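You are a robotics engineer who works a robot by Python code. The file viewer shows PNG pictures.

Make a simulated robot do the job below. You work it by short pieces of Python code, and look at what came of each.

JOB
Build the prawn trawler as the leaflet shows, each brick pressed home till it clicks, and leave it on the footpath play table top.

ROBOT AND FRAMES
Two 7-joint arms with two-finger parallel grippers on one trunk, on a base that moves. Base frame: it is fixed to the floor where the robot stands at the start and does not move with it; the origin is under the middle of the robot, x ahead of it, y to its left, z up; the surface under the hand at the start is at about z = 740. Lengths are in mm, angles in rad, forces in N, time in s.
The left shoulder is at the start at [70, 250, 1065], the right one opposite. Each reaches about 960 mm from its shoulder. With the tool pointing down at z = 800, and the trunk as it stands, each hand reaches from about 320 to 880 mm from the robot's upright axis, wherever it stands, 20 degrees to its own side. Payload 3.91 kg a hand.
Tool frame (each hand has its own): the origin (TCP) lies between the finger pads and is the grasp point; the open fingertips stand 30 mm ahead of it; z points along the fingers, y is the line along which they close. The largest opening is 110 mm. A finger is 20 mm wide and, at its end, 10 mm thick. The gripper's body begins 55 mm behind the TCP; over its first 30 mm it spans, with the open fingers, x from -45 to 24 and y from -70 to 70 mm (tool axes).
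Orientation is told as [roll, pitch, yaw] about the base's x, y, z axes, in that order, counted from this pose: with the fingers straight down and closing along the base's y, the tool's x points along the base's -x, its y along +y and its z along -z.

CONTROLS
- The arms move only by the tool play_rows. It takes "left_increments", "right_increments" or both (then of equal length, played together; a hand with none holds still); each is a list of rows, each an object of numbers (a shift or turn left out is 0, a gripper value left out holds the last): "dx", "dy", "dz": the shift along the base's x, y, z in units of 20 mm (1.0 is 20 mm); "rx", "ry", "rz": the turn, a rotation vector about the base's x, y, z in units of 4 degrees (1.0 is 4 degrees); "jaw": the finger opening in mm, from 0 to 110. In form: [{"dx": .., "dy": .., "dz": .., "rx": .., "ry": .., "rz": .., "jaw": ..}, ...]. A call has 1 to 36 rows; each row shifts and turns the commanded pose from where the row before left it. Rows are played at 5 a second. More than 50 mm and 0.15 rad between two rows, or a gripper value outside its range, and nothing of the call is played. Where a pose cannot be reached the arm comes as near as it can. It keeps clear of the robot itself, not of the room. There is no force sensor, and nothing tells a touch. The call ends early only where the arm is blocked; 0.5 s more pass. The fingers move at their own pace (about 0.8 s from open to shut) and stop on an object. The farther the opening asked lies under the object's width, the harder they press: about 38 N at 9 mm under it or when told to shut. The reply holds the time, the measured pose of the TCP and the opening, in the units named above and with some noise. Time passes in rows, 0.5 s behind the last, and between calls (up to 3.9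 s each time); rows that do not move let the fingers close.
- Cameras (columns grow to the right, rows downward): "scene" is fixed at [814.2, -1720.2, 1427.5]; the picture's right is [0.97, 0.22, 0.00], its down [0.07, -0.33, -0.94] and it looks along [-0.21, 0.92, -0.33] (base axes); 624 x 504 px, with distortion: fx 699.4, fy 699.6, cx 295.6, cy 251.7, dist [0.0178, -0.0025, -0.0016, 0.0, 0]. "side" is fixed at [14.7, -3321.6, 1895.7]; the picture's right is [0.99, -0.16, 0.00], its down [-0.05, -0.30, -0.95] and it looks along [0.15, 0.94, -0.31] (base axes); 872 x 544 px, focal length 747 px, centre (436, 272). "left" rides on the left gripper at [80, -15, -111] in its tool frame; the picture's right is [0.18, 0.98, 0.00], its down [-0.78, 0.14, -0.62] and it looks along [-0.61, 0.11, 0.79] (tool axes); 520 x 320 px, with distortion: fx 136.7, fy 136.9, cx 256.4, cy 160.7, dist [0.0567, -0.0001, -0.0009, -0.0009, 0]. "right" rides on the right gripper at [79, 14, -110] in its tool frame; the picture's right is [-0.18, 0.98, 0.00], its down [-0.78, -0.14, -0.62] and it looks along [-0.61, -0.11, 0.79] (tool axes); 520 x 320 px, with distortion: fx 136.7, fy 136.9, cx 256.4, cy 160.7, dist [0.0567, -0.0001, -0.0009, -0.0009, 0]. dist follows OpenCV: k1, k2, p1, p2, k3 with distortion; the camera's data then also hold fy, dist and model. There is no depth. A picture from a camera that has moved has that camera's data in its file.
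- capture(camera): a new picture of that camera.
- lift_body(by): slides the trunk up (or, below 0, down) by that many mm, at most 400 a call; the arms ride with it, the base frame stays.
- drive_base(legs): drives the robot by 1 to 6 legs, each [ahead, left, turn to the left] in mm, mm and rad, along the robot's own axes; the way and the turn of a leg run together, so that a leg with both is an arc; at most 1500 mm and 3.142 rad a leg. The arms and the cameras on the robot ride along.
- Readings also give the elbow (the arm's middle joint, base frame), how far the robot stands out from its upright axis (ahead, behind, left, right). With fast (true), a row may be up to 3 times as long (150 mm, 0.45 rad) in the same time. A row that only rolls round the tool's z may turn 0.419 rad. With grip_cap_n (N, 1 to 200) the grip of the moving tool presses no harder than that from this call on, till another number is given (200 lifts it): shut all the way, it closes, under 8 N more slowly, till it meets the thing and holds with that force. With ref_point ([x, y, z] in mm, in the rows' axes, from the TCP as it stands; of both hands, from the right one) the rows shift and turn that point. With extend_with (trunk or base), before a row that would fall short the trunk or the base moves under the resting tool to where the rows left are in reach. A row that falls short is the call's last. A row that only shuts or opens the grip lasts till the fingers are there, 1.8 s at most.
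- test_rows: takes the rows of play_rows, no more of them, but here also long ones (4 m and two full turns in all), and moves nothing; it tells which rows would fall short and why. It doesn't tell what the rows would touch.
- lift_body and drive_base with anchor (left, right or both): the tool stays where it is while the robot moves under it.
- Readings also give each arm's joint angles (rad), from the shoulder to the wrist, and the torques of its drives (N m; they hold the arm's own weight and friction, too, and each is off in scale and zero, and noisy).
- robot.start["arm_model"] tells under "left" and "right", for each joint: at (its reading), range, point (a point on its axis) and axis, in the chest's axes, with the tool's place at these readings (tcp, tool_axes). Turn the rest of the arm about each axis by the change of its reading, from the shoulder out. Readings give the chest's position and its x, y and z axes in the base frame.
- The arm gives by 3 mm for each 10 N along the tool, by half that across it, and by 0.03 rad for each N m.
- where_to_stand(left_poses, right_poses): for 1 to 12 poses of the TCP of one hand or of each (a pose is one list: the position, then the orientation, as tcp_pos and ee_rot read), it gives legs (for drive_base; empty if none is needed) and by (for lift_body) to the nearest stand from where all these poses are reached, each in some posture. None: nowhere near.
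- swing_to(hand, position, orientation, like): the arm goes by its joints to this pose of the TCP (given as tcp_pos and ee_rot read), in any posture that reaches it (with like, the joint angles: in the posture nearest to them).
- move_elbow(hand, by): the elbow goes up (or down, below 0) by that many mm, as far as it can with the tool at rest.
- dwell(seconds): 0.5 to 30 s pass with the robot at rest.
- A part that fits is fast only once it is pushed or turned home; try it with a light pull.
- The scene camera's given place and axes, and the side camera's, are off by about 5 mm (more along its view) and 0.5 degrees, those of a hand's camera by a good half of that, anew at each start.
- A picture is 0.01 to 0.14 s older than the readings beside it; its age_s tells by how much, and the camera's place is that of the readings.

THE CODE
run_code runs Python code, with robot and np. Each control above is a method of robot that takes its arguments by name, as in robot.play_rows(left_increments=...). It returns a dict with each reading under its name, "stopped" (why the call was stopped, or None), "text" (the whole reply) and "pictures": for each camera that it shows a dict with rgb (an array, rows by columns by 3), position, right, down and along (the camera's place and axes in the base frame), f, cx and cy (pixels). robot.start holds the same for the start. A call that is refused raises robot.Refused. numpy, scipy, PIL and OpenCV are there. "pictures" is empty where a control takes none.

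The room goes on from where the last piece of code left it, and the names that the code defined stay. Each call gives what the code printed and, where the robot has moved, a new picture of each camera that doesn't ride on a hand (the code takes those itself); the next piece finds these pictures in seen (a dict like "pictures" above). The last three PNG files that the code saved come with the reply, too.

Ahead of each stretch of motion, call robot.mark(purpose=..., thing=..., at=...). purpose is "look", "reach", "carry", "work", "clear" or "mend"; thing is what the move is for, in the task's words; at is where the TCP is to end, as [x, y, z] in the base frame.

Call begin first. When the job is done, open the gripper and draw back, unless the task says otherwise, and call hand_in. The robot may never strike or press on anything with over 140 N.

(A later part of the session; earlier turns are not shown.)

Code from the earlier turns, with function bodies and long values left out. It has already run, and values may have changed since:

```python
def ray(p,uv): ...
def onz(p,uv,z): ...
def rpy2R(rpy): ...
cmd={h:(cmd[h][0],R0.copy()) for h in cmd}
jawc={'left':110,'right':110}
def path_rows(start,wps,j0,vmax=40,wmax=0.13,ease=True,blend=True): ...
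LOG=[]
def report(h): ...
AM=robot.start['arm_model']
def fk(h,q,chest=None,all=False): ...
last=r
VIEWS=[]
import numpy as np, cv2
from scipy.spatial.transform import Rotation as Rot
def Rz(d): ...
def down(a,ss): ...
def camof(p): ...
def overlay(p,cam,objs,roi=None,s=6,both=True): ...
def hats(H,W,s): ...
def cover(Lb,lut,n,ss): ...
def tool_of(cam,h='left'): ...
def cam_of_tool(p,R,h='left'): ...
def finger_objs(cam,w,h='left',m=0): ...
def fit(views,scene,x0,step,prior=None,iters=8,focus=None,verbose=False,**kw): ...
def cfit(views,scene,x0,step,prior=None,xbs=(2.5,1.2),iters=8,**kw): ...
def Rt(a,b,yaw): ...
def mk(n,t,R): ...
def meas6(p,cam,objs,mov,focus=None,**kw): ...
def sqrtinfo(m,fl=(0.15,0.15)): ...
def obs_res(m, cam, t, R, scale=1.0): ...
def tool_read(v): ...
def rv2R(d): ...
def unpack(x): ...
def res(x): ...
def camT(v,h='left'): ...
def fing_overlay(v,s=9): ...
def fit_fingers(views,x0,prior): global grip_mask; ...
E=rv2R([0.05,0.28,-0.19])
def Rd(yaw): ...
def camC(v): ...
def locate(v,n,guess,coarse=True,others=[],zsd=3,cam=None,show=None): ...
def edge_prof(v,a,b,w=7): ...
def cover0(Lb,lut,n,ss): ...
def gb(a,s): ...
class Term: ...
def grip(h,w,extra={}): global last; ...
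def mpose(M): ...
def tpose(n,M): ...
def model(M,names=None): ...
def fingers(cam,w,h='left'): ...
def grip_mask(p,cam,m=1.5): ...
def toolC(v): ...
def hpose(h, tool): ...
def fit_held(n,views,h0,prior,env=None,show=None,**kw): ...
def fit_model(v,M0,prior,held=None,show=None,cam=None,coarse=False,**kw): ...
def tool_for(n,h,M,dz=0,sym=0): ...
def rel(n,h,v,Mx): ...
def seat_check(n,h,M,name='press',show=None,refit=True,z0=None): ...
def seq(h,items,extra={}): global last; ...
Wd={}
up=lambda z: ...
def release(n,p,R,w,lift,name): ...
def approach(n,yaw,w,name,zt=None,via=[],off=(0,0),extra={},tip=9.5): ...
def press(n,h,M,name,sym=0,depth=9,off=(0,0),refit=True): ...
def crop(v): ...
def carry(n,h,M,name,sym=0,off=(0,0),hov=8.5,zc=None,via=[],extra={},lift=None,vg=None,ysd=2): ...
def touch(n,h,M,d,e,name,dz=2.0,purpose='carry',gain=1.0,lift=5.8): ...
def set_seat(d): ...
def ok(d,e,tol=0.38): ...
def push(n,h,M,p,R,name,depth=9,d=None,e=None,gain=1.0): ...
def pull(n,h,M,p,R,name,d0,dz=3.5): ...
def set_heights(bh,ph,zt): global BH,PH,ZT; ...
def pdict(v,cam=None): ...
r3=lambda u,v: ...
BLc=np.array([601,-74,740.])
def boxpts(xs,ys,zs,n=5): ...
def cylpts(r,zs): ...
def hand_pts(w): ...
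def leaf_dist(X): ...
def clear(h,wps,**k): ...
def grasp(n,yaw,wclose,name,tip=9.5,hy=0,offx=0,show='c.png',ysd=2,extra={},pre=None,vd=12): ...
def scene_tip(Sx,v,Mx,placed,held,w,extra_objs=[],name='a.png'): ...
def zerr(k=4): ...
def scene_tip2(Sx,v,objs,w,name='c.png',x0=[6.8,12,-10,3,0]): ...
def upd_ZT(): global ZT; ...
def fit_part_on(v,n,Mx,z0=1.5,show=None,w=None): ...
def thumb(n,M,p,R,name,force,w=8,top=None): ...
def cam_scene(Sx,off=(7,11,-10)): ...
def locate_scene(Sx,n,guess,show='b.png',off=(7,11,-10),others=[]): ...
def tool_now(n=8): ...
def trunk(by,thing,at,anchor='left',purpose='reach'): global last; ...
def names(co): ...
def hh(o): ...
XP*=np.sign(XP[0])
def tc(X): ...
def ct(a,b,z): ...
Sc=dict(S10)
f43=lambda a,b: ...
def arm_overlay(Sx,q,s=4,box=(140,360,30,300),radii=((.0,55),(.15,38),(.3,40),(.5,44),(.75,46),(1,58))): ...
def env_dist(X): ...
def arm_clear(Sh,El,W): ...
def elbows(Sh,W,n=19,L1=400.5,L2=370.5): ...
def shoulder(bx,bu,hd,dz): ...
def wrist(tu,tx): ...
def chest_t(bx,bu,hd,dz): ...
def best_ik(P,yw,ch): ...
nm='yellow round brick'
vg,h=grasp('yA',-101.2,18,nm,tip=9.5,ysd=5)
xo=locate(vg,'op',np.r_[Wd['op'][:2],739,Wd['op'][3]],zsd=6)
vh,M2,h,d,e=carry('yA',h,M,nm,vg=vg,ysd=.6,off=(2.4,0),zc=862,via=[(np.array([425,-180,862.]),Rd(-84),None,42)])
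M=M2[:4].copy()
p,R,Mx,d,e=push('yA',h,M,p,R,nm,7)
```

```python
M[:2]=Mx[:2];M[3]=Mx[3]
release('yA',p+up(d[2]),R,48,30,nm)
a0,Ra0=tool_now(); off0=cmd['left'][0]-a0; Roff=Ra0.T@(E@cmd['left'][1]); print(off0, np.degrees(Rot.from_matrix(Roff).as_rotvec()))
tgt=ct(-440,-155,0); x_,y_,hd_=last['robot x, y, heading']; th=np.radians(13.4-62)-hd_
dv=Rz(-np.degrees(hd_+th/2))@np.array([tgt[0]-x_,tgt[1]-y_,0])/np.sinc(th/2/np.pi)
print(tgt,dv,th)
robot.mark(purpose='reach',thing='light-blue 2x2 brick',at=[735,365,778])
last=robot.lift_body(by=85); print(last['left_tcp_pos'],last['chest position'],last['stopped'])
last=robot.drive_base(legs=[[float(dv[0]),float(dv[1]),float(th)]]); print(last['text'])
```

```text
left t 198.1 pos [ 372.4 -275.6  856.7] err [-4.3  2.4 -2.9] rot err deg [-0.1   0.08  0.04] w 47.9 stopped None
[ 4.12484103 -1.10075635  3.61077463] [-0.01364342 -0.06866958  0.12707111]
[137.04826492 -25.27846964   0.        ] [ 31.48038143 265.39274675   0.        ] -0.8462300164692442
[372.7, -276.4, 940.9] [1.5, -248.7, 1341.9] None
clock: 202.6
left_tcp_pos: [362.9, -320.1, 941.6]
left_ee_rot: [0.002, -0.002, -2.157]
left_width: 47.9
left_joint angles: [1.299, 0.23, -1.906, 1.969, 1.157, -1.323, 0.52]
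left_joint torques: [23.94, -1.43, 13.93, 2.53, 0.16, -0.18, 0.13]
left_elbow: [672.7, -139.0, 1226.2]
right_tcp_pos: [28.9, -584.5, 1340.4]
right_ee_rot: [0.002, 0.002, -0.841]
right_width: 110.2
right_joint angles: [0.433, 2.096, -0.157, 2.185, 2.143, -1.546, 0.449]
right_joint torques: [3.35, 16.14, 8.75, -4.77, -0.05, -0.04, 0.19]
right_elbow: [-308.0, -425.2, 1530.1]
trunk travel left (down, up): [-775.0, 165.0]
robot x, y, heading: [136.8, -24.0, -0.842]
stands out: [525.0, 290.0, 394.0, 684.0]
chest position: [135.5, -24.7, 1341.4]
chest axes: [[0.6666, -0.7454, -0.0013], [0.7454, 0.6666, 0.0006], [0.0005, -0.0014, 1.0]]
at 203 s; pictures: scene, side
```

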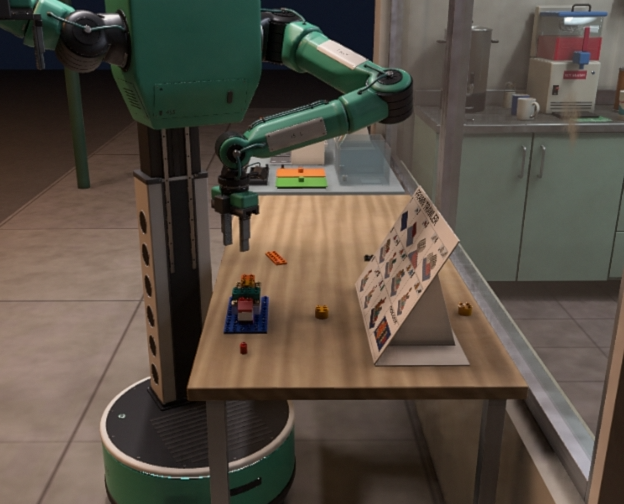

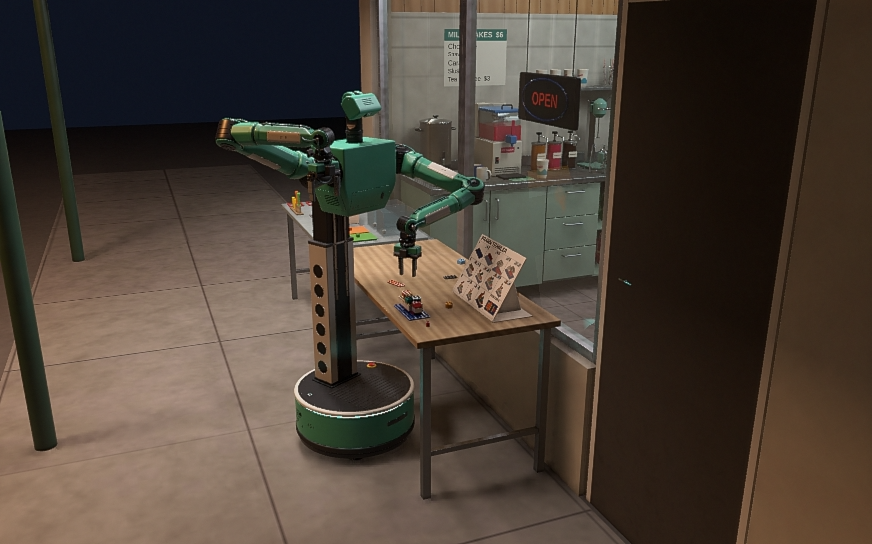

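```python
a1,Ra1=tool_now(16); 
Rm_=Rot.from_matrix([Ra1,rpy2R(last['left_ee_rot'])]).mean().as_matrix()
yw=np.degrees(Rot.from_matrix((E.T@Rm_)@Rd(0).T).as_rotvec()); print(a1,yw, np.degrees(Rot.from_matrix(cmd['left'][1]@Rd(0).T).as_rotvec()))
print(np.round(E,4))
Rnew=Rz(np.degrees(-0.840))@cmd['left'][1]
print(np.degrees(Rot.from_matrix(Rm_@(E@Rnew).T).as_rotvec()))
v=VIEWS[26]; f43=lambda a,b:[519-(a-1)/3,319-(b-1)/3]
c=onz(v,[f43(181,620),f43(238,612),f43(141,666),f43(202,660)],760.5); print(c.round(),c.mean(0))
for k in (26,60):
    try: xl=locate(VIEWS[k],'lb',[738,368,739,25],zsd=1,show='a.png' if k==26 else 'b.png')
    except Exception as e_: print(e_)
```

```text
[ 362.65979432 -320.26066694  940.31358225] [   0.6169756    -0.19369321 -123.61298795] [  0.397564    -0.06069643 -75.69119886]
[[ 1.      0.0033  0.0049]
 [-0.0033  1.     -0.0009]
 [-0.0049  0.0009  1.    ]]
[ 0.12790382 -0.14745101  0.20561145]
[[726. 357. 760.]
 [713. 348. 760.]
 [718. 369. 760.]
 [704. 361. 760.]] [715.51401472 358.61894149 760.5       ]
lb [739.12 370.01 737.62  33.12] sd [0.37 0.15 0.3  0.44] rms 14.6
lb [728.44 368.42 736.81  33.64] sd [0.23 0.28 0.37 0.7 ] rms 2.1
at 203 s; pictures: a.png, b.png
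```

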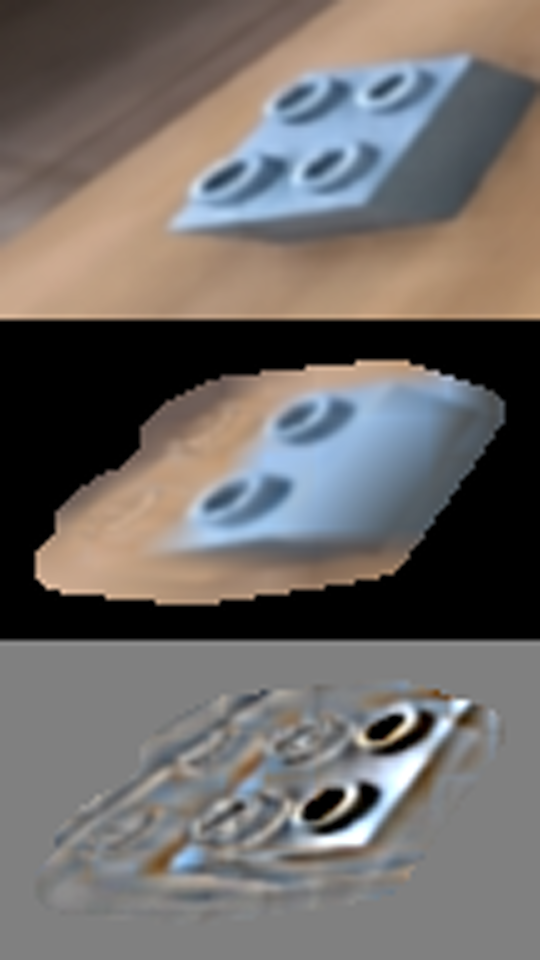

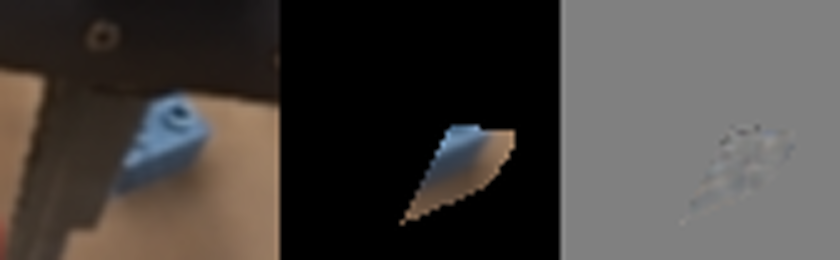

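```python
E0=E.copy(); Q=Rz(np.degrees(-0.840)); E=Q@E0@Q.T
cmd['left']=(a1+np.array([3.2,-1.2,3.3]),Rz(0.15)@Rnew); report('left')
for uv in ([447,120],[450,150],[471,120]):
    r_=ray(Sc,np.array(uv,float)); o=Sc['position']; t_=(352-(o-BLc)@XP)/(r_@XP); print('post',tc(o+r_*t_))
def arm_path_clear(wps,sw=(5,20,35)):
    rows,poses,j=path_rows(cmd['left'],wps,jawc['left'])
    c=np.array(last['chest position']); Sh=c+np.array(last['chest axes']).T@[68.5,250.8,-1.5]; out=[]
    for p_,R_ in poses:
        W=p_-R_[:,2]*190; es=elbows(Sh,W,19)
        out.append([env_dist(hand_pts2(max(j,jawc['left']))@R_.T+p_).min()]+[min([arm_clear(Sh,El,W) for s_,El in es if abs(s_-s)<1] or [-99]) for s in sw])
    out=np.array(out); print('clearance hand %.0f, arm'%out[:,0].min(),out[:,1:].min(0).round(),'rows',out.argmin(0),'of',len(rows),'| end',out[-1].round()); return out
def hand_pts2(w): return np.r_[boxpts((-10,10),(w/2,w/2+14),(-55,33),2),boxpts((-10,10),(-w/2-14,-w/2),(-55,33),2),boxpts((-26,26),(-max(58,w/2+15),max(58,w/2+15)),(-100,-55),7),boxpts((-47,-26),(-25,25),(-115,-52),3),boxpts((62,105),(-35,10),(-135,-92),3),cylpts(40,[-110,-150])]
Wd['lb']=np.array([723,364,739.2,33.])
via=[(np.array([520,0,900.]),Rd(-95),48,42)]
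o_=arm_path_clear(via+[(np.array([703,328,830.]),Rd(-57),48,42),(np.array([723,364,808.]),Rd(-57),None,25),(np.array([723,364,776.]),Rd(-57),None,25)])
assert o_.min()>60
nm='light-blue 2x2 brick'
v=approach('lb',-57,48,nm,zt=830,via=via)
print(last['left_joint angles'],last['left_elbow'])
```

```text
left t 202.6 pos [ 362.9 -320.1  941.6] err [-3.   1.4 -2. ] rot err deg [ 0.08  0.14 -0.11] w 47.9 stopped None
post [[ 352. -649. 1059.]]
post [[ 352. -574.  974.]]
post [[ 352. -344. 1106.]]
clearance hand 66, arm [75. 75. 75.] rows [20 20 20 20] of 22 | end [66. 75. 75. 75.]
leaflet clearance 109 (row 9 of 21), at the end 348
left t 207.6 pos [720.2 366.3 805.9] err [-2.8  2.3 -1.6] rot err deg [-0.38  0.36 -0.2 ] w 47.9 stopped None
view 84 pre lb mount [  79.7  -15.2 -110.4]
lb [730.34 363.04 737.93  33.39] sd [0.12 0.12 0.3  0.18] rms 3.4
[0.803, 1.705, -2.19, 1.602, 1.934, -0.195, -0.602] [643.3, 381.7, 1355.2]
at 208 s; pictures: scene, side, b.png, a.png
```

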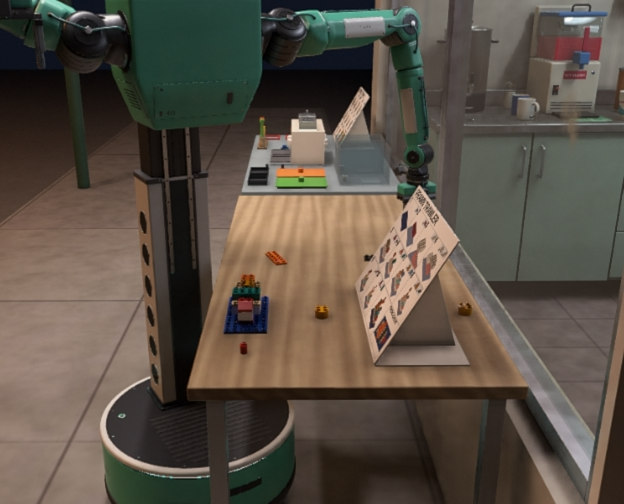

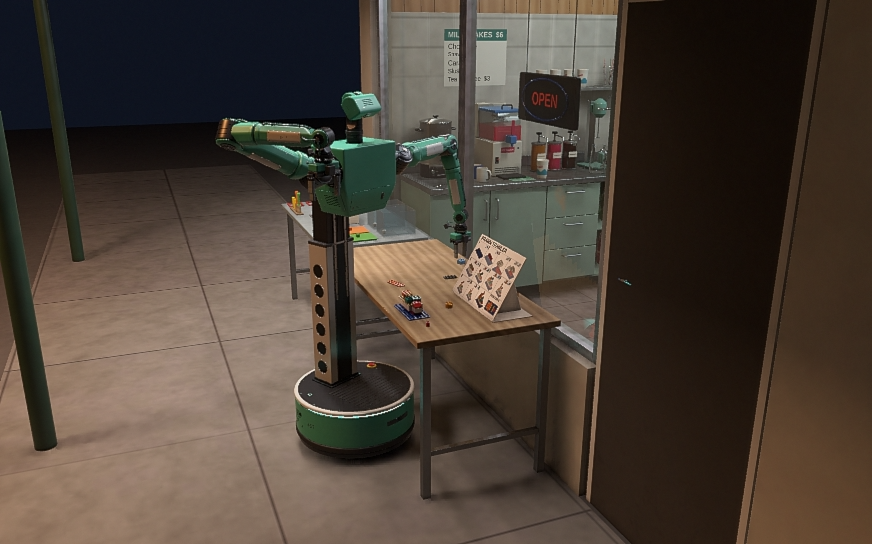

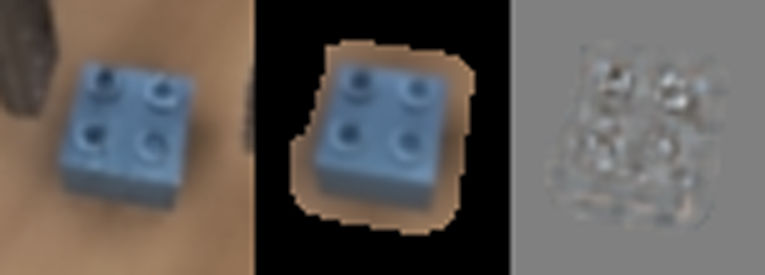

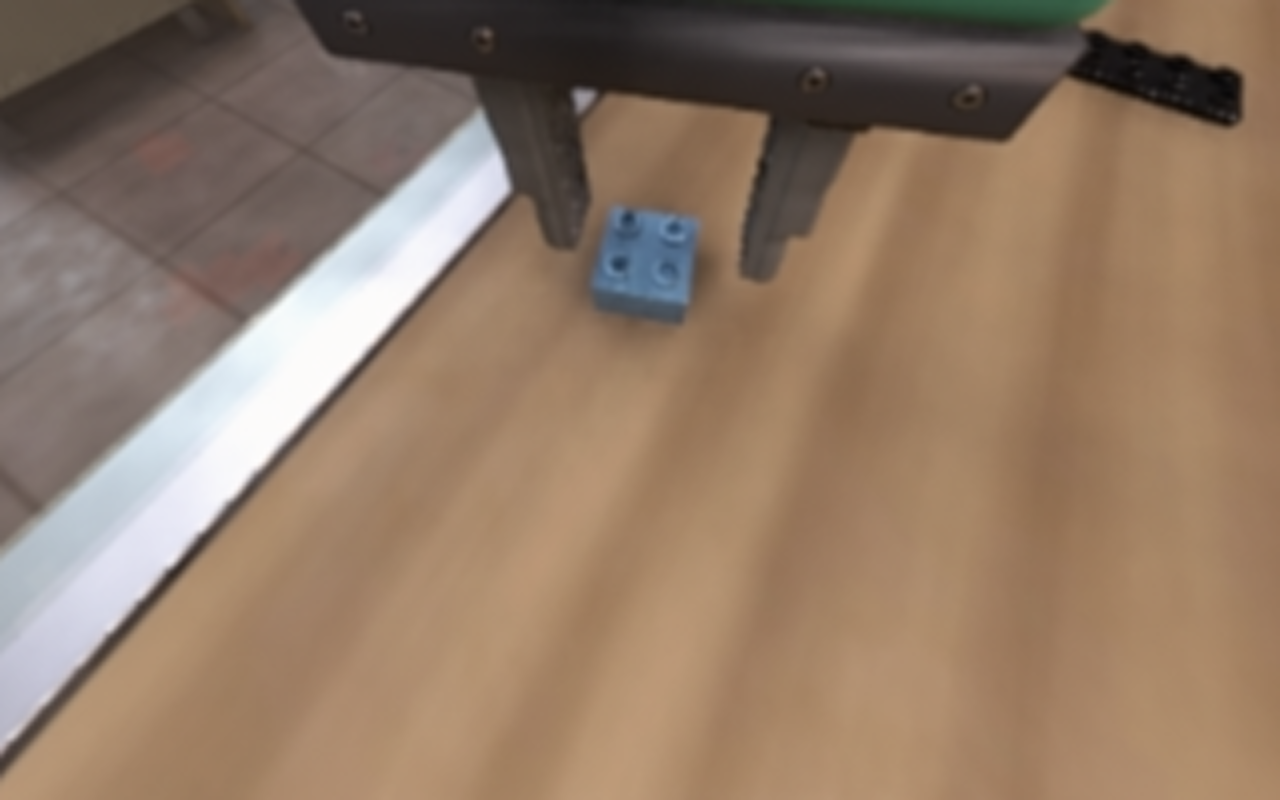

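```python
print(upd_ZT()); ZT=739.0
vg,h=grasp('lb',Wd['lb'][3]-90,18,nm,tip=9.5,pre=17)
assert 29<last['left_width']<32
h[1]=0.18;h[3]=0
vh,M2,h,d,e=carry('lb',h,M,nm,vg=vg,ysd=.3,zc=876,hov=9.5,via=[(np.array([520,0,858.]),Rd(-68),None,42)])
print(last['left_joint angles'],last['left_elbow'])
```

```text
739.072744903706
leaflet clearance 347 (row 3 of 4), at the end 347
left t 209.5 pos [727.1 364.4 777.6] err [-2.8  1.3 -0.9] rot err deg [-0.2   0.41 -0.08] w 30.3 stopped None
view 85 grip lb mount [  80.2  -14.  -109.9]
held lb [ 0.88  0.23 39.51 -0.75 -0.05  0.  ] sd [0.08 0.08 0.09 0.23 0.1  0.1 ] [3.3]
leaflet clearance 103 (row 12 of 23), at the end 254
left t 215.2 pos [ 385.7 -324.1  857.1] err [-3.3  1.5 -2.2] rot err deg [-0.14  0.28 -0.28] w 30.3 stopped None
view 86 hover lb mount [  79.9  -15.8 -112. ]
model [ 385.32 -308.51  738.94  -76.05    0.1    -0.34] sd [0.04 0.03 0.07 0.02 0.03 0.03] 3.6
held lb [ 0.98  0.27 39.61 -0.52 -0.05  0.05] sd [0.07 0.07 0.09 0.17 0.1  0.1 ] [3.3, 3.2]
  part off its seat (i,j,up) [ 0.42  0.26 10.1 ] deg [-0.31 -0.01 -0.25]
[0.949, 0.311, -1.705, 1.815, 0.908, -1.421, 1.114] [650.6, -72.8, 1112.4]
at 215 s; pictures: scene, side, a.png, b.png, c.png
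```

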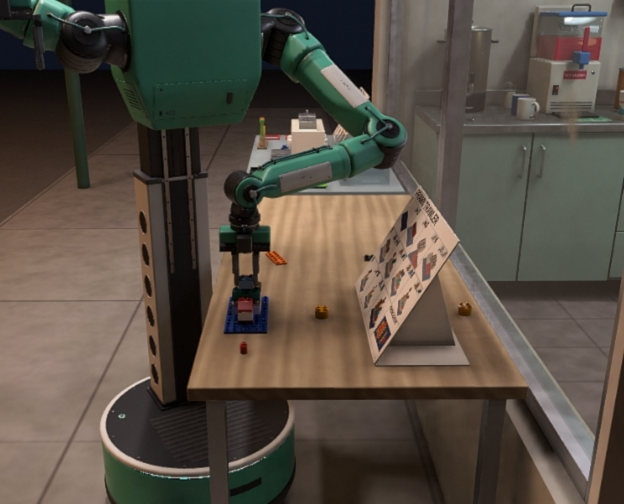

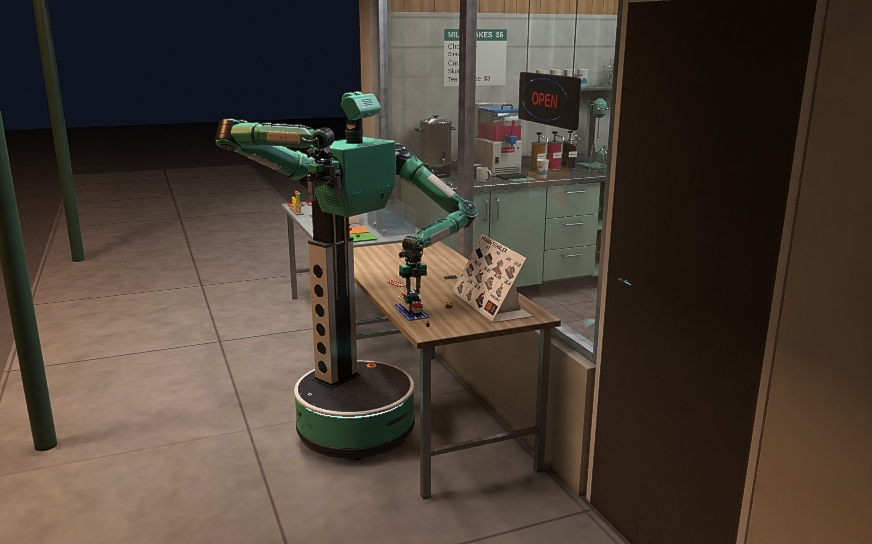

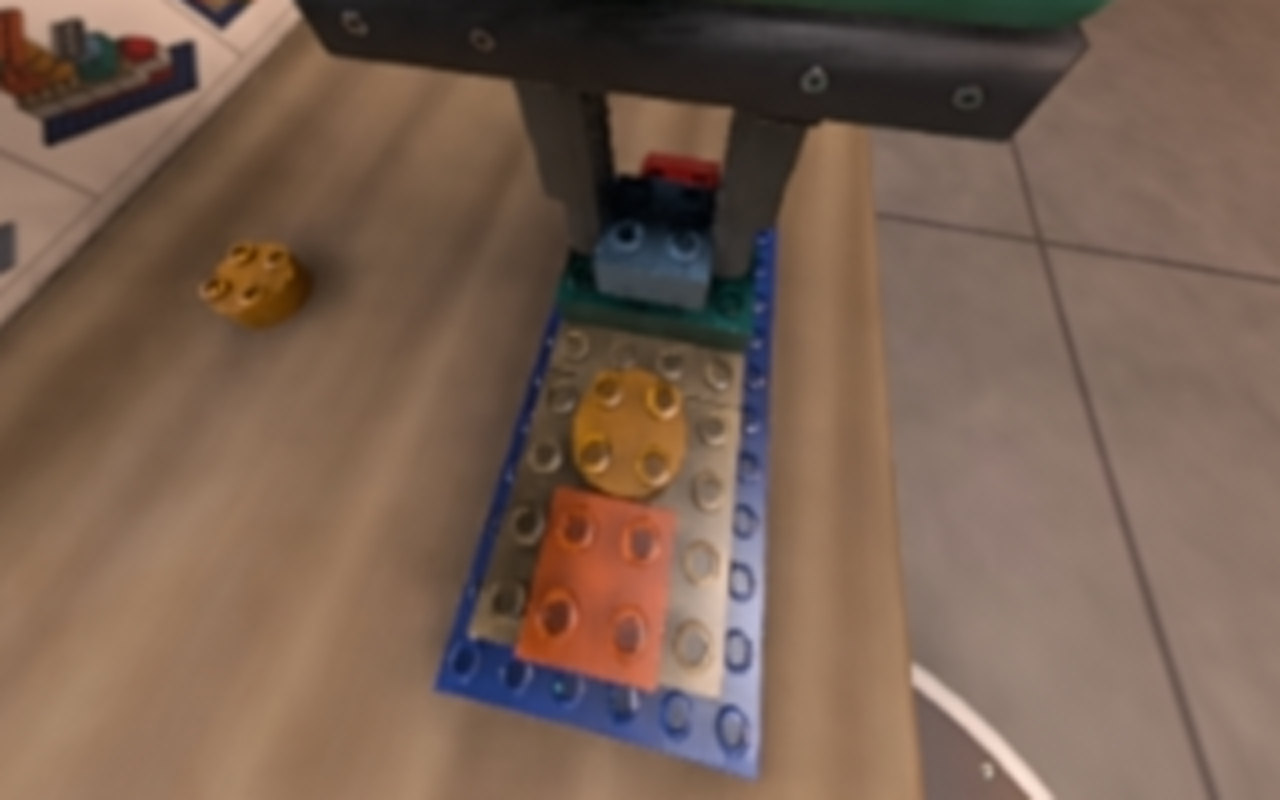

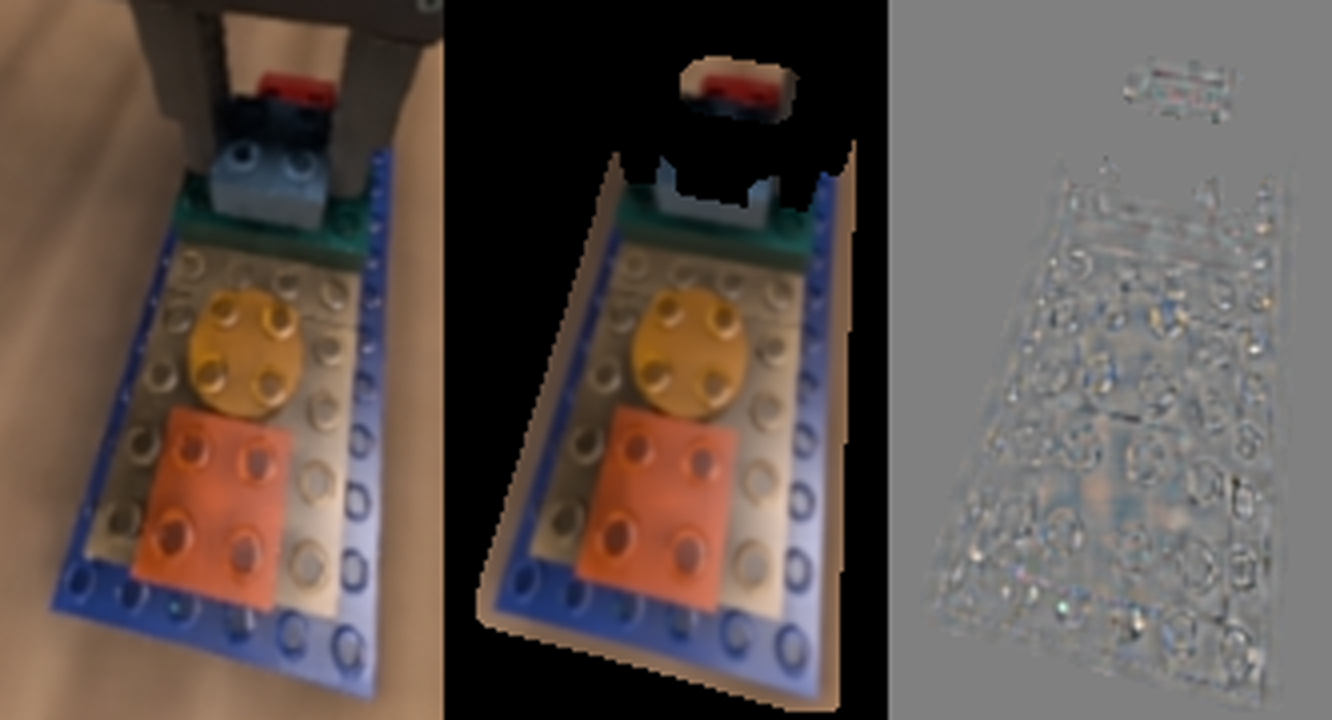

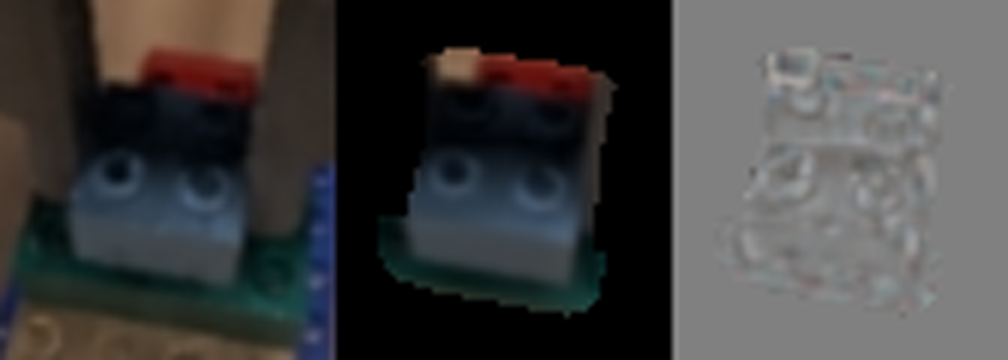

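```python
h[1]=0.2; h[3]=-0.1; d,e=rel('lb',h,vh,M2)
M=M2[:4].copy(); set_seat(d)
p,R,Mx,d,e=touch('lb',h,M,d,e,nm,dz=1.5,lift=6)
print(ok(d,e,0.45))
```

```text
part off its seat (i,j,up) [ 0.43  0.18 10.1 ] deg [-0.31 -0.01  0.18]
seat z 849.25
left t 216.4 pos [ 385.5 -324.1  848.7] err [-3.1  1.1 -2. ] rot err deg [-0.01  0.26 -0.04] w 30.3 stopped None
view 87 touch lb mount [  80.   -15.2 -112.6]
model [ 385.25 -308.26  737.72  -76.3     0.08   -0.31] sd [0.04 0.03 0.07 0.02 0.03 0.03] 3.3
  part off its seat (i,j,up) [ 0.22 -0.13  2.73] deg [-0.27 -0.    0.24]
True
at 216 s; pictures: scene, side, a.png
```

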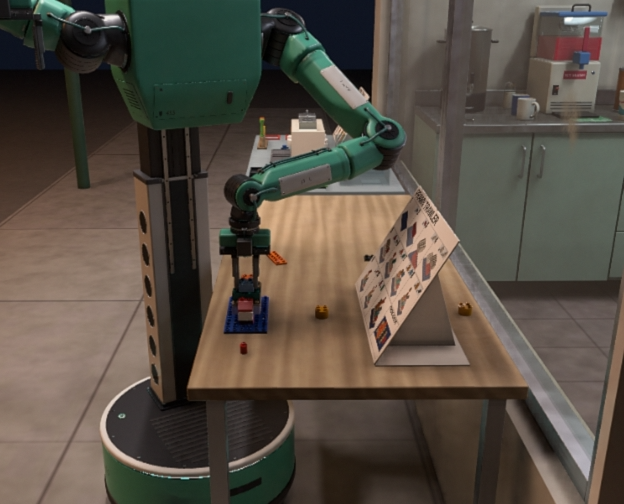

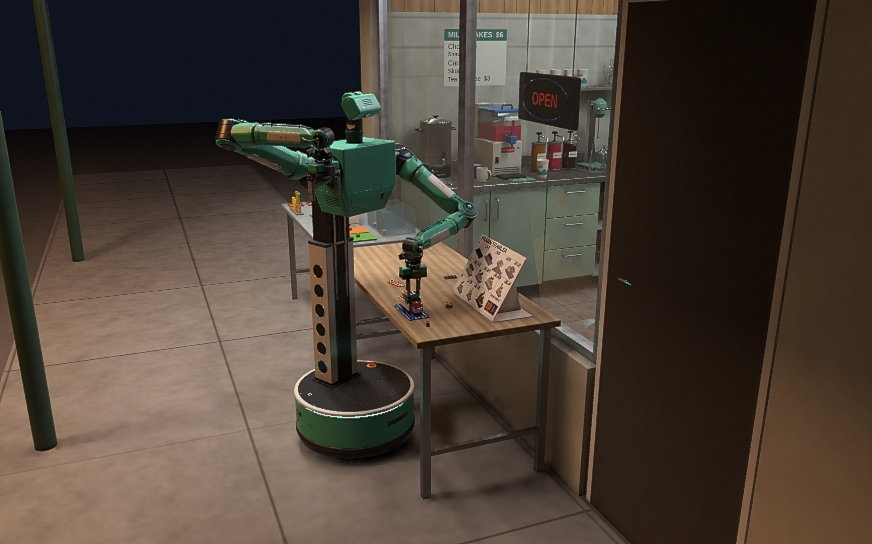

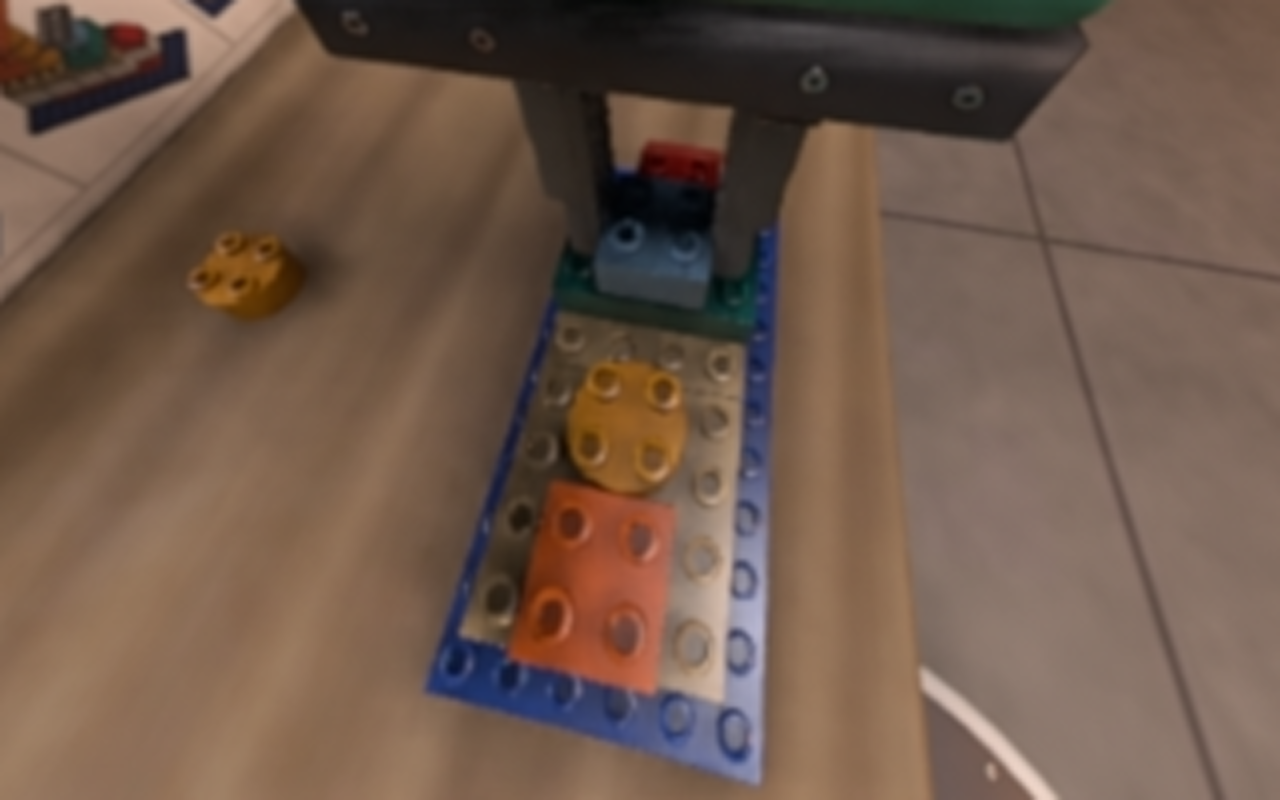

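```python
p,R,Mx,d,e=push('lb',h,M,p,R,nm,7)
if d[2]<0.6:
    good,pz=pull('lb',h,M,p,R,nm,d,dz=3)
print(last['left_joint angles'],last['left_elbow'])
```

```text
left t 217.4 pos [ 386.  -323.2  845.5] err [-2.6  2.   3.3] rot err deg [-0.01  0.26 -0.1 ] w 30.3 stopped None
view 88 press lb mount [  78.9  -16.1 -113. ]
model [ 385.28 -308.18  732.42  -76.2     0.16   -0.36] sd [0.03 0.03 0.07 0.02 0.03 0.03] 3.4
  part off its seat (i,j,up) [ 0.21 -0.14 -0.46] deg [-0.34 -0.07  0.14]
  force about 22 N [14.73, -0.49, 7.63, 1.16, -0.06, 0.15, 0.07]
left t 218.3 pos [ 386.7 -323.9  847.3] err [-1.9  1.3 -4.5] rot err deg [-0.18  0.22  0.02] w 30.3 stopped None
view 89 pull lb mount [  80.6  -15.2 -113. ]
model [ 385.22 -308.2   741.87  -76.21    0.15   -0.32] sd [0.04 0.03 0.07 0.02 0.03 0.03] 3.4
  part off its seat (i,j,up) [ 0.21 -0.13 -0.37] deg [-0.29 -0.07  0.16]
  model lifted by 2.9 HOLDS
[0.935, 0.311, -1.709, 1.799, 0.894, -1.41, 1.105] [653.6, -72.2, 1107.6]
at 218 s; pictures: scene, side, a.png, b.png
```

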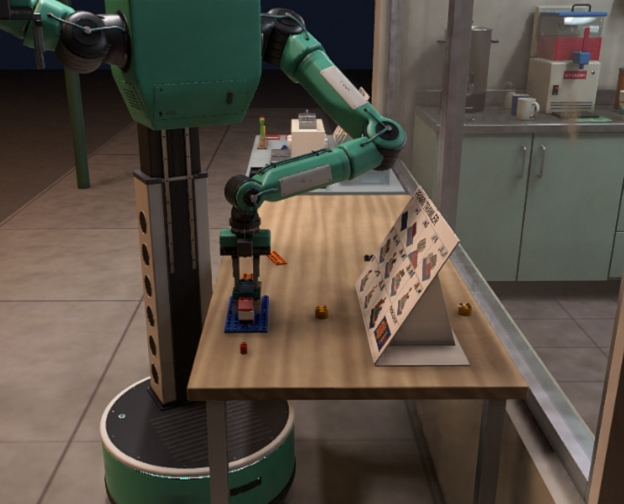

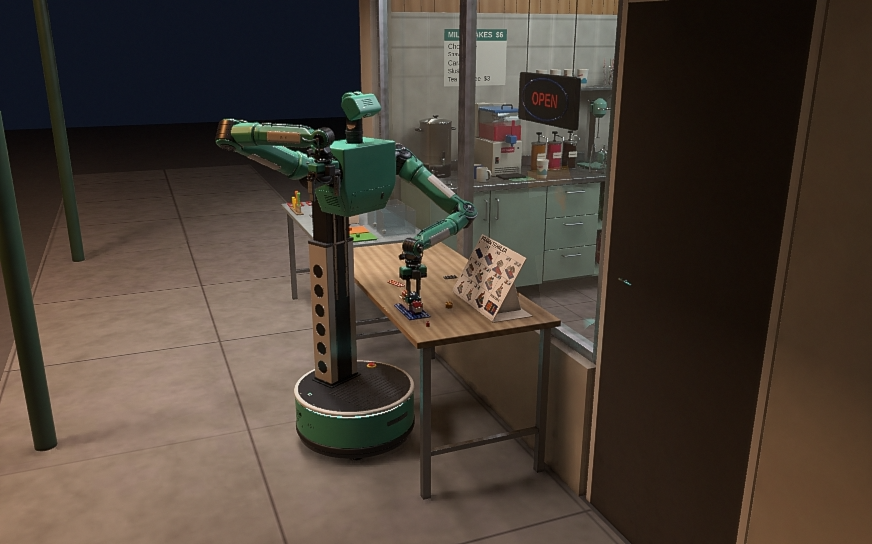

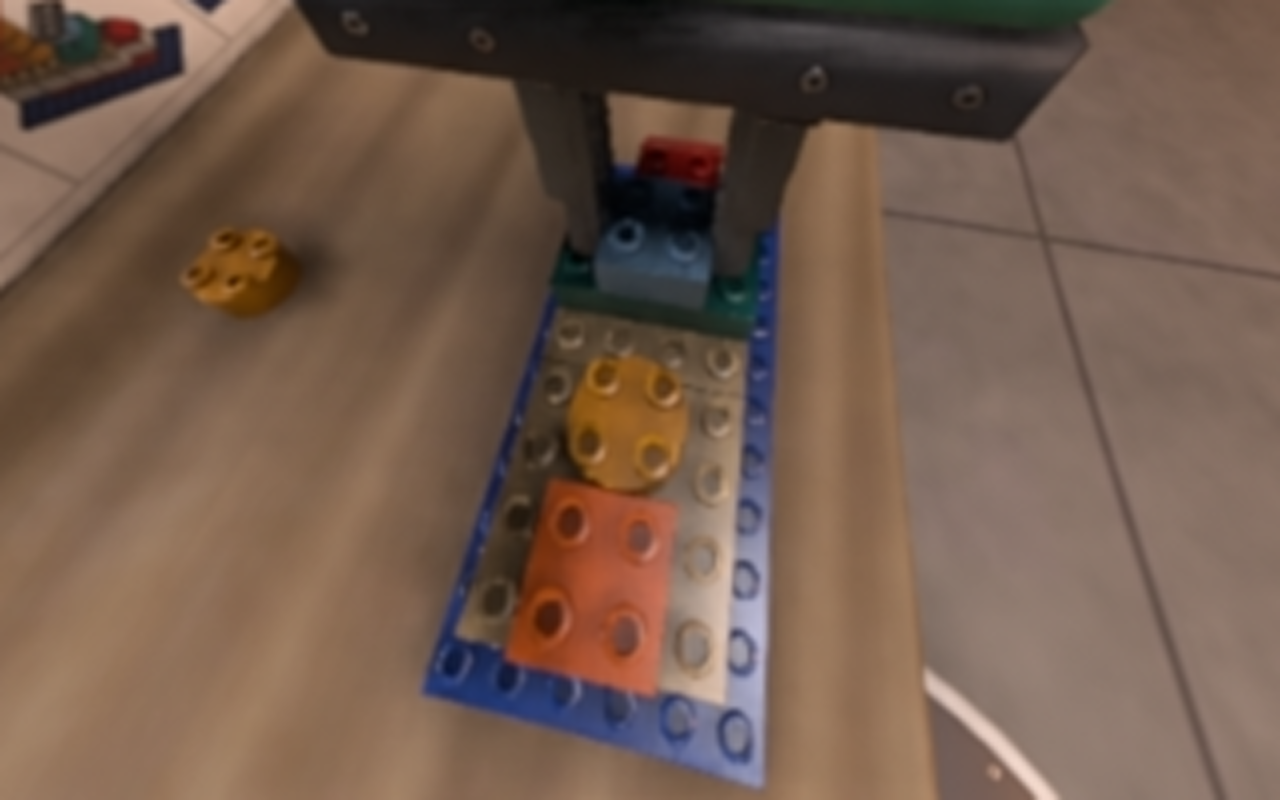

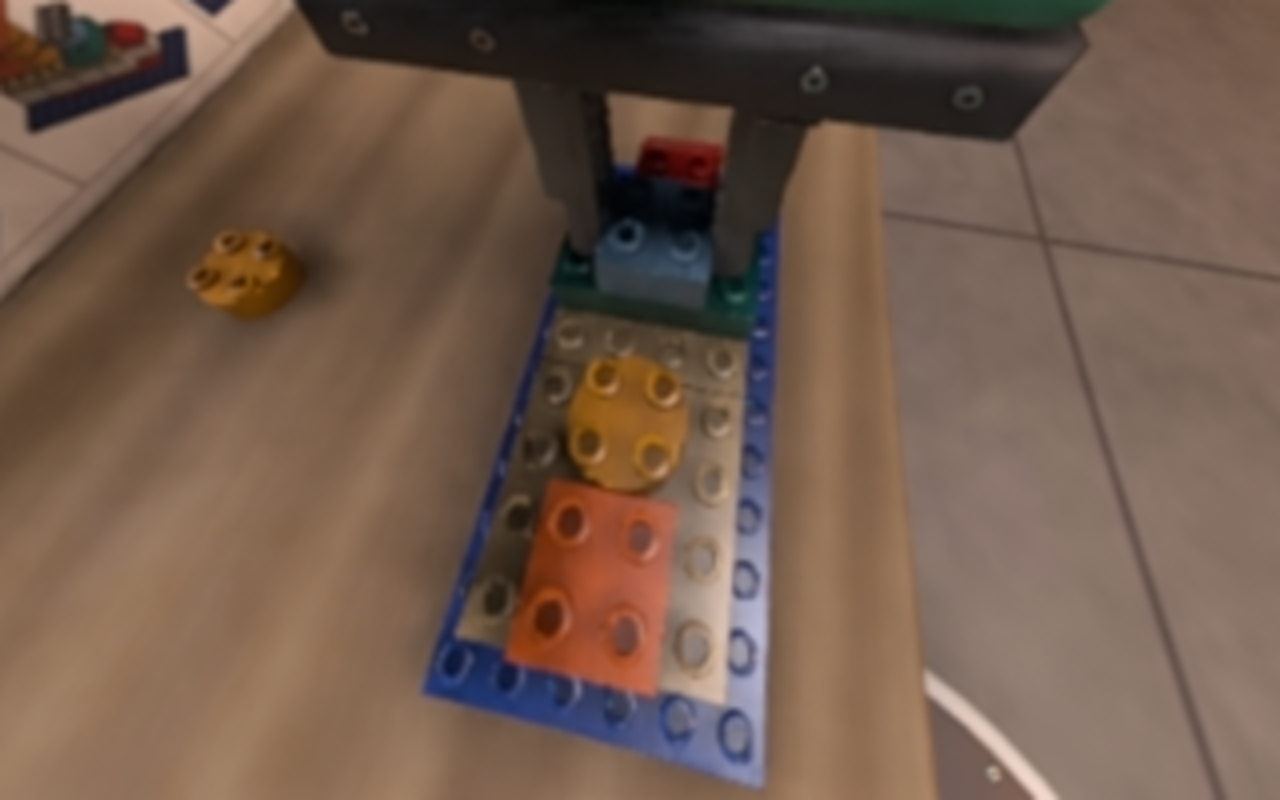

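```python
release('lb',pz,R,48,30,nm)
def sim_path(q,poses,chest,w=np.ones(7),gain=0,qr=None,sub=2):
    q=np.array(q,float); out=[]
    for p_,R_ in poses:
        for k in range(sub+2):
            pp,RR,pts,axs=fk('left',q,chest,True)
            e_=np.r_[(p_-pp)/300,Rot.from_matrix(R_@RR.T).as_rotvec()]
            J=np.r_[np.cross(axs,pp-pts).T/300,axs.T]; Ji=(J*w).T@np.linalg.inv((J*w)@J.T+1e-5*np.eye(6))
            dq=Ji@e_*(0.5 if k==0 else 1)
            if gain and k==1: dq+=(np.eye(7)-Ji@J)@(gain*(qr-q))
            q=q+dq
        out.append(q.copy())
    return out
L=[l for l in LOG if l[0]=='left']
for k in range(len(L)-9,len(L)): print(k,L[k][1][0].round(),L[k][2]['left_joint angles'],L[k][2]['left_elbow'])
ch=(np.array(last['chest position']),np.array(last['chest axes']).T)
def poses_of(start,wps): return [(p_+[-3,1.4,-2.5],E@R_) for p_,R_ in path_rows(start,wps,48)[1]]
qa=[1.299,0.23,-1.906,1.969,1.157,-1.323,0.52]
P1=poses_of((np.array([366,-321.5,943.6]),Rd(-123.6)),[(np.array([520,0,900.]),Rd(-95),48,42),(np.array([703,328,830.]),Rd(-57),48,42),(np.array([723,364,808.]),Rd(-57),None,25)])
qb=[0.803,1.705,-2.19,1.602,1.934,-0.195,-0.602]
P2=poses_of((np.array([730,363,808.]),Rd(-57)),[(np.array([520,0,858.]),Rd(-68),48,42),(np.array([389,-325,876.]),Rd(-76),48,42),(np.array([389,-325,859.]),Rd(-76),None,12)])
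qc=[0.949,0.311,-1.705,1.815,0.908,-1.421,1.114]
mid=np.array(AM['left']['range']).mean(1)
for g_,qr in ((0,None),(.03,mid),(.1,mid),(.03,np.array(AM['left']['at'])),(.1,np.array(AM['left']['at']))):
    print(g_,(sim_path(qa,P1,ch,gain=g_,qr=qr)[-1]-qb).round(2),(sim_path(qb,P2,ch,gain=g_,qr=qr)[-1]-qc).round(2))
```

```text
left t 220.0 pos [ 385.2 -322.8  876.8] err [-3.4  2.4 -2. ] rot err deg [-0.21  0.33 -0.27] w 48.4 stopped None
97 [ 377. -278.  823.] [1.248, 0.225, -1.932, 1.92, 1.107, -1.293, 0.494] [444.0, 72.4, 1124.8]
98 [ 377. -278.  860.] [1.297, 0.23, -1.904, 1.97, 1.155, -1.325, 0.52] [448.6, 71.0, 1142.0]
99 [723. 364. 807.] [0.803, 1.705, -2.19, 1.602, 1.934, -0.195, -0.602] [643.3, 381.7, 1355.2]
100 [730. 363. 778.] [0.862, 1.611, -2.306, 1.515, 2.192, -0.152, -0.798] [660.2, 365.9, 1327.8]
101 [ 389. -326.  859.] [0.949, 0.311, -1.705, 1.815, 0.908, -1.421, 1.114] [650.6, -72.8, 1112.4]
102 [ 389. -325.  851.] [0.939, 0.307, -1.71, 1.799, 0.897, -1.41, 1.107] [652.3, -72.6, 1108.7]
103 [ 389. -325.  842.] [0.935, 0.305, -1.71, 1.789, 0.895, -1.405, 1.101] [649.1, -70.8, 1107.4]
104 [ 389. -325.  852.] [0.935, 0.311, -1.709, 1.799, 0.894, -1.41, 1.105] [653.6, -72.2, 1107.6]
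105 [ 389. -325.  879.] [0.972, 0.314, -1.693, 1.852, 0.93, -1.45, 1.127] [657.4, -75.5, 1119.6]
0 [ 0.23  0.03 -0.18  0.   -0.16 -0.05  0.11] [ 0.06 -0.01 -0.07 -0.    0.04  0.04  0.03]
0.03 [-0.35 -0.02  0.3   0.    0.1   0.04 -0.06] [-0.23 -0.    0.26 -0.   -0.15 -0.18 -0.17]
0.1 [-1.82  0.07  1.53  0.   -0.9   0.33  1.15] [-0.51 -0.08  0.58 -0.   -0.4  -0.36 -0.41]
0.03 [ 0.09  0.01 -0.07  0.   -0.1  -0.02  0.08] [ 0.05 -0.01 -0.05 -0.    0.03  0.03  0.02]
0.1 [-0.02  0.    0.02  0.   -0.05 -0.    0.05] [ 0.04 -0.01 -0.04 -0.    0.03  0.02  0.01]
at 220 s; pictures: scene, side
```

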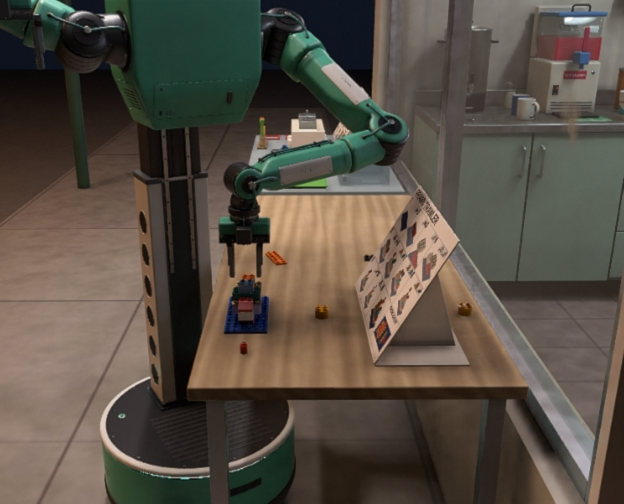

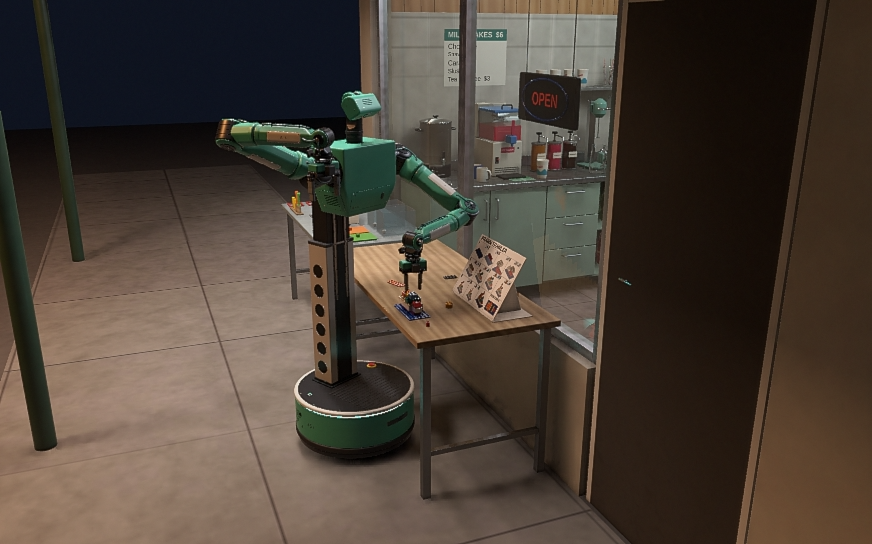

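```python
QR=np.array(AM['left']['at'])
def link_clear(q,ch,w=48):
    pp,RR,pts,axs=fk('left',q,ch,True); W,F,El,Sh=pts[5],pts[4],pts[3],pts[1]
    t=np.linspace(0,1,12)[:,None]
    c=[env_dist(hand_pts2(w)@RR.T+pp).min(),(env_dist(W+(F-W)*t)-np.interp(t[:,0],[0,.1,.2,1],[55,50,41,46])).min(),(env_dist(F+(El-F)*t)-np.linspace(48,65,12)).min(),(env_dist(El+(Sh-El)*t)-60).min()]
    return np.array(c),El
def predict(wps,q=None,start=None,gains=(0,.1,.3),w=48):
    ch=(np.array(last['chest position']),np.array(last['chest axes']).T); q=last['left_joint angles'] if q is None else q
    P=poses_of(start or cmd['left'],wps); lo,hi=np.array(AM['left']['range']).T
    for g_ in gains:
        qs=sim_path(q,P,ch,gain=g_,qr=QR); cs=np.array([link_clear(k,ch,w)[0] for k in qs])
        print('gain',g_,'min hand/fore/elbow/upper',cs.min(0).round(),'rows',cs.argmin(0),'of',len(P),'end',cs[-1].round(),'elbow',tc(link_clear(qs[-1],ch)[1])[0],'q',qs[-1].round(2),'margin %.2f'%min(np.minimum(k-lo,hi-k).min() for k in qs))
        if g_==.1: qe=qs[-1]
    return qe
print('now',link_clear(last['left_joint angles'],ch)[0].round())
Wd['yB']=locate(VIEWS[87],'yB',[553,-275,739,12],zsd=1,show='a.png')
wB_=[(np.array([480,-295,872.]),Rd(-77),48,42),(np.array([545,-278,825.]),Rd(-77),48,42),(np.array([553,-275,808.]),Rd(-77),None,25),(np.array([553,-275,776.]),Rd(-77),None,18)]
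predict(wB_)
print('yC')
qm=np.array([1.0,0.45,-1.68,1.98,0.9,-1.46,1.15])
for xo_ in (245,260):
    wC_=[(ct(-60,-70,860),Rd(-77),48,42),(ct(190,-110,830),Rd(-77),48,42),(ct(xo_,-20,815),Rd(-77),48,42),(ct(xo_,110,812),Rd(-77),48,30),(ct(238,165,808),Rd(-77),48,25),(ct(238,168,776),Rd(-77),48,18)]
    predict(wC_,q=qm,start=(np.array([377,-277,880.]),Rd(-76.2)))
```

```text
now [251. 162.  81.  86.]
yB [ 554.42 -275.59  738.3    13.6 ] sd [0.31 0.09 0.33 0.36] rms 2.5
gain 0 min hand/fore/elbow/upper [51. 59. 52. 82.] rows [7 7 7 1] of 8 end [51. 59. 52. 84.] elbow [ 119.  -71. 1128.] q [ 0.92  0.58 -1.73  1.64  0.94 -1.14  0.75] margin 0.57
gain 0.1 min hand/fore/elbow/upper [51. 60. 53. 83.] rows [7 7 7 1] of 8 end [51. 60. 53. 84.] elbow [ 120.  -68. 1130.] q [ 0.93  0.58 -1.74  1.64  0.95 -1.13  0.75] margin 0.58
gain 0.3 min hand/fore/elbow/upper [51. 60. 54. 82.] rows [7 7 7 1] of 8 end [51. 60. 54. 85.] elbow [ 120.  -68. 1131.] q [ 0.94  0.58 -1.75  1.64  0.95 -1.13  0.75] margin 0.58
yC
gain 0 min hand/fore/elbow/upper [15. 36. 64. 69.] rows [25 23  0  0] of 26 end [ 15.  38.  84. 154.] elbow [ 171. -116. 1195.] q [ 1.08  0.79 -1.8   1.07  1.52 -0.9  -0.16] margin 0.21
gain 0.1 min hand/fore/elbow/upper [15. 34. 65. 70.] rows [25 25  0  0] of 26 end [ 15.  34.  70. 153.] elbow [ 165. -133. 1171.] q [ 0.96  0.8  -1.57  1.07  1.39 -0.99 -0.17] margin 0.21
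gain 0.3 min hand/fore/elbow/upper [15. 32. 64. 72.] rows [25 25 25  0] of 26 end [ 15.  32.  64. 148.] elbow [ 161. -139. 1161.] q [ 0.91  0.8  -1.48  1.07  1.33 -1.02 -0.18] margin 0.21
gain 0 min hand/fore/elbow/upper [15. 36. 64. 69.] rows [25 23  0  0] of 26 end [ 15.  38.  84. 154.] elbow [ 171. -115. 1196.] q [ 1.08  0.79 -1.81  1.07  1.53 -0.89 -0.16] margin 0.20
gain 0.1 min hand/fore/elbow/upper [15. 34. 65. 70.] rows [25 25  0  0] of 26 end [ 15.  34.  70. 153.] elbow [ 165. -133. 1171.] q [ 0.96  0.8  -1.57  1.07  1.38 -0.99 -0.18] margin 0.20
gain 0.3 min hand/fore/elbow/upper [15. 31. 64. 72.] rows [25 25 25  0] of 26 end [ 15.  31.  64. 148.] elbow [ 161. -139. 1160.] q [ 0.91  0.8  -1.47  1.07  1.33 -1.02 -0.18] margin 0.20
at 220 s; pictures: a.png
```

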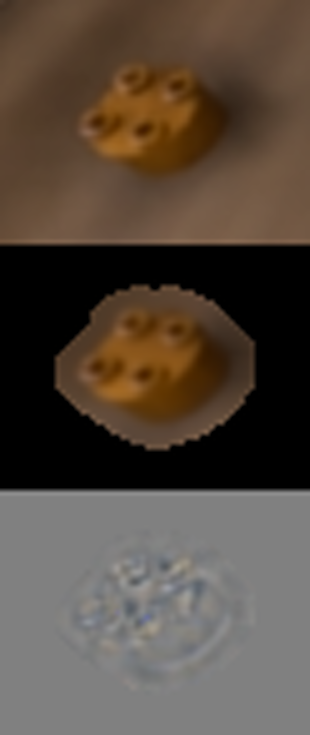

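```python
nm='yellow round brick'
v=approach('yB',-76.5,48,nm,zt=825,via=[(np.array([460,-303,876.]),Rd(-76.5),48,42)])
print(last['left_joint angles'],tc(np.array(last['left_elbow'])),link_clear(last['left_joint angles'],ch)[0].round())
```

```text
leaflet clearance 65 (row 6 of 7), at the end 65
left t 221.8 pos [ 551.7 -274.5  804.3] err [-2.7  1.1 -3. ] rot err deg [ 0.02  0.33 -0.12] w 48.4 stopped None
view 90 pre yB mount [  80.6  -13.8 -112. ]
yB [ 555.1  -278.03  735.76   11.58] sd [0.18 0.33 0.68 0.65] rms 3.4
[0.953, 0.611, -1.714, 1.712, 0.96, -1.183, 0.77] [[ 129.  -75. 1141.]] [63. 66. 61. 94.]
at 222 s; pictures: scene, side, b.png, a.png
```

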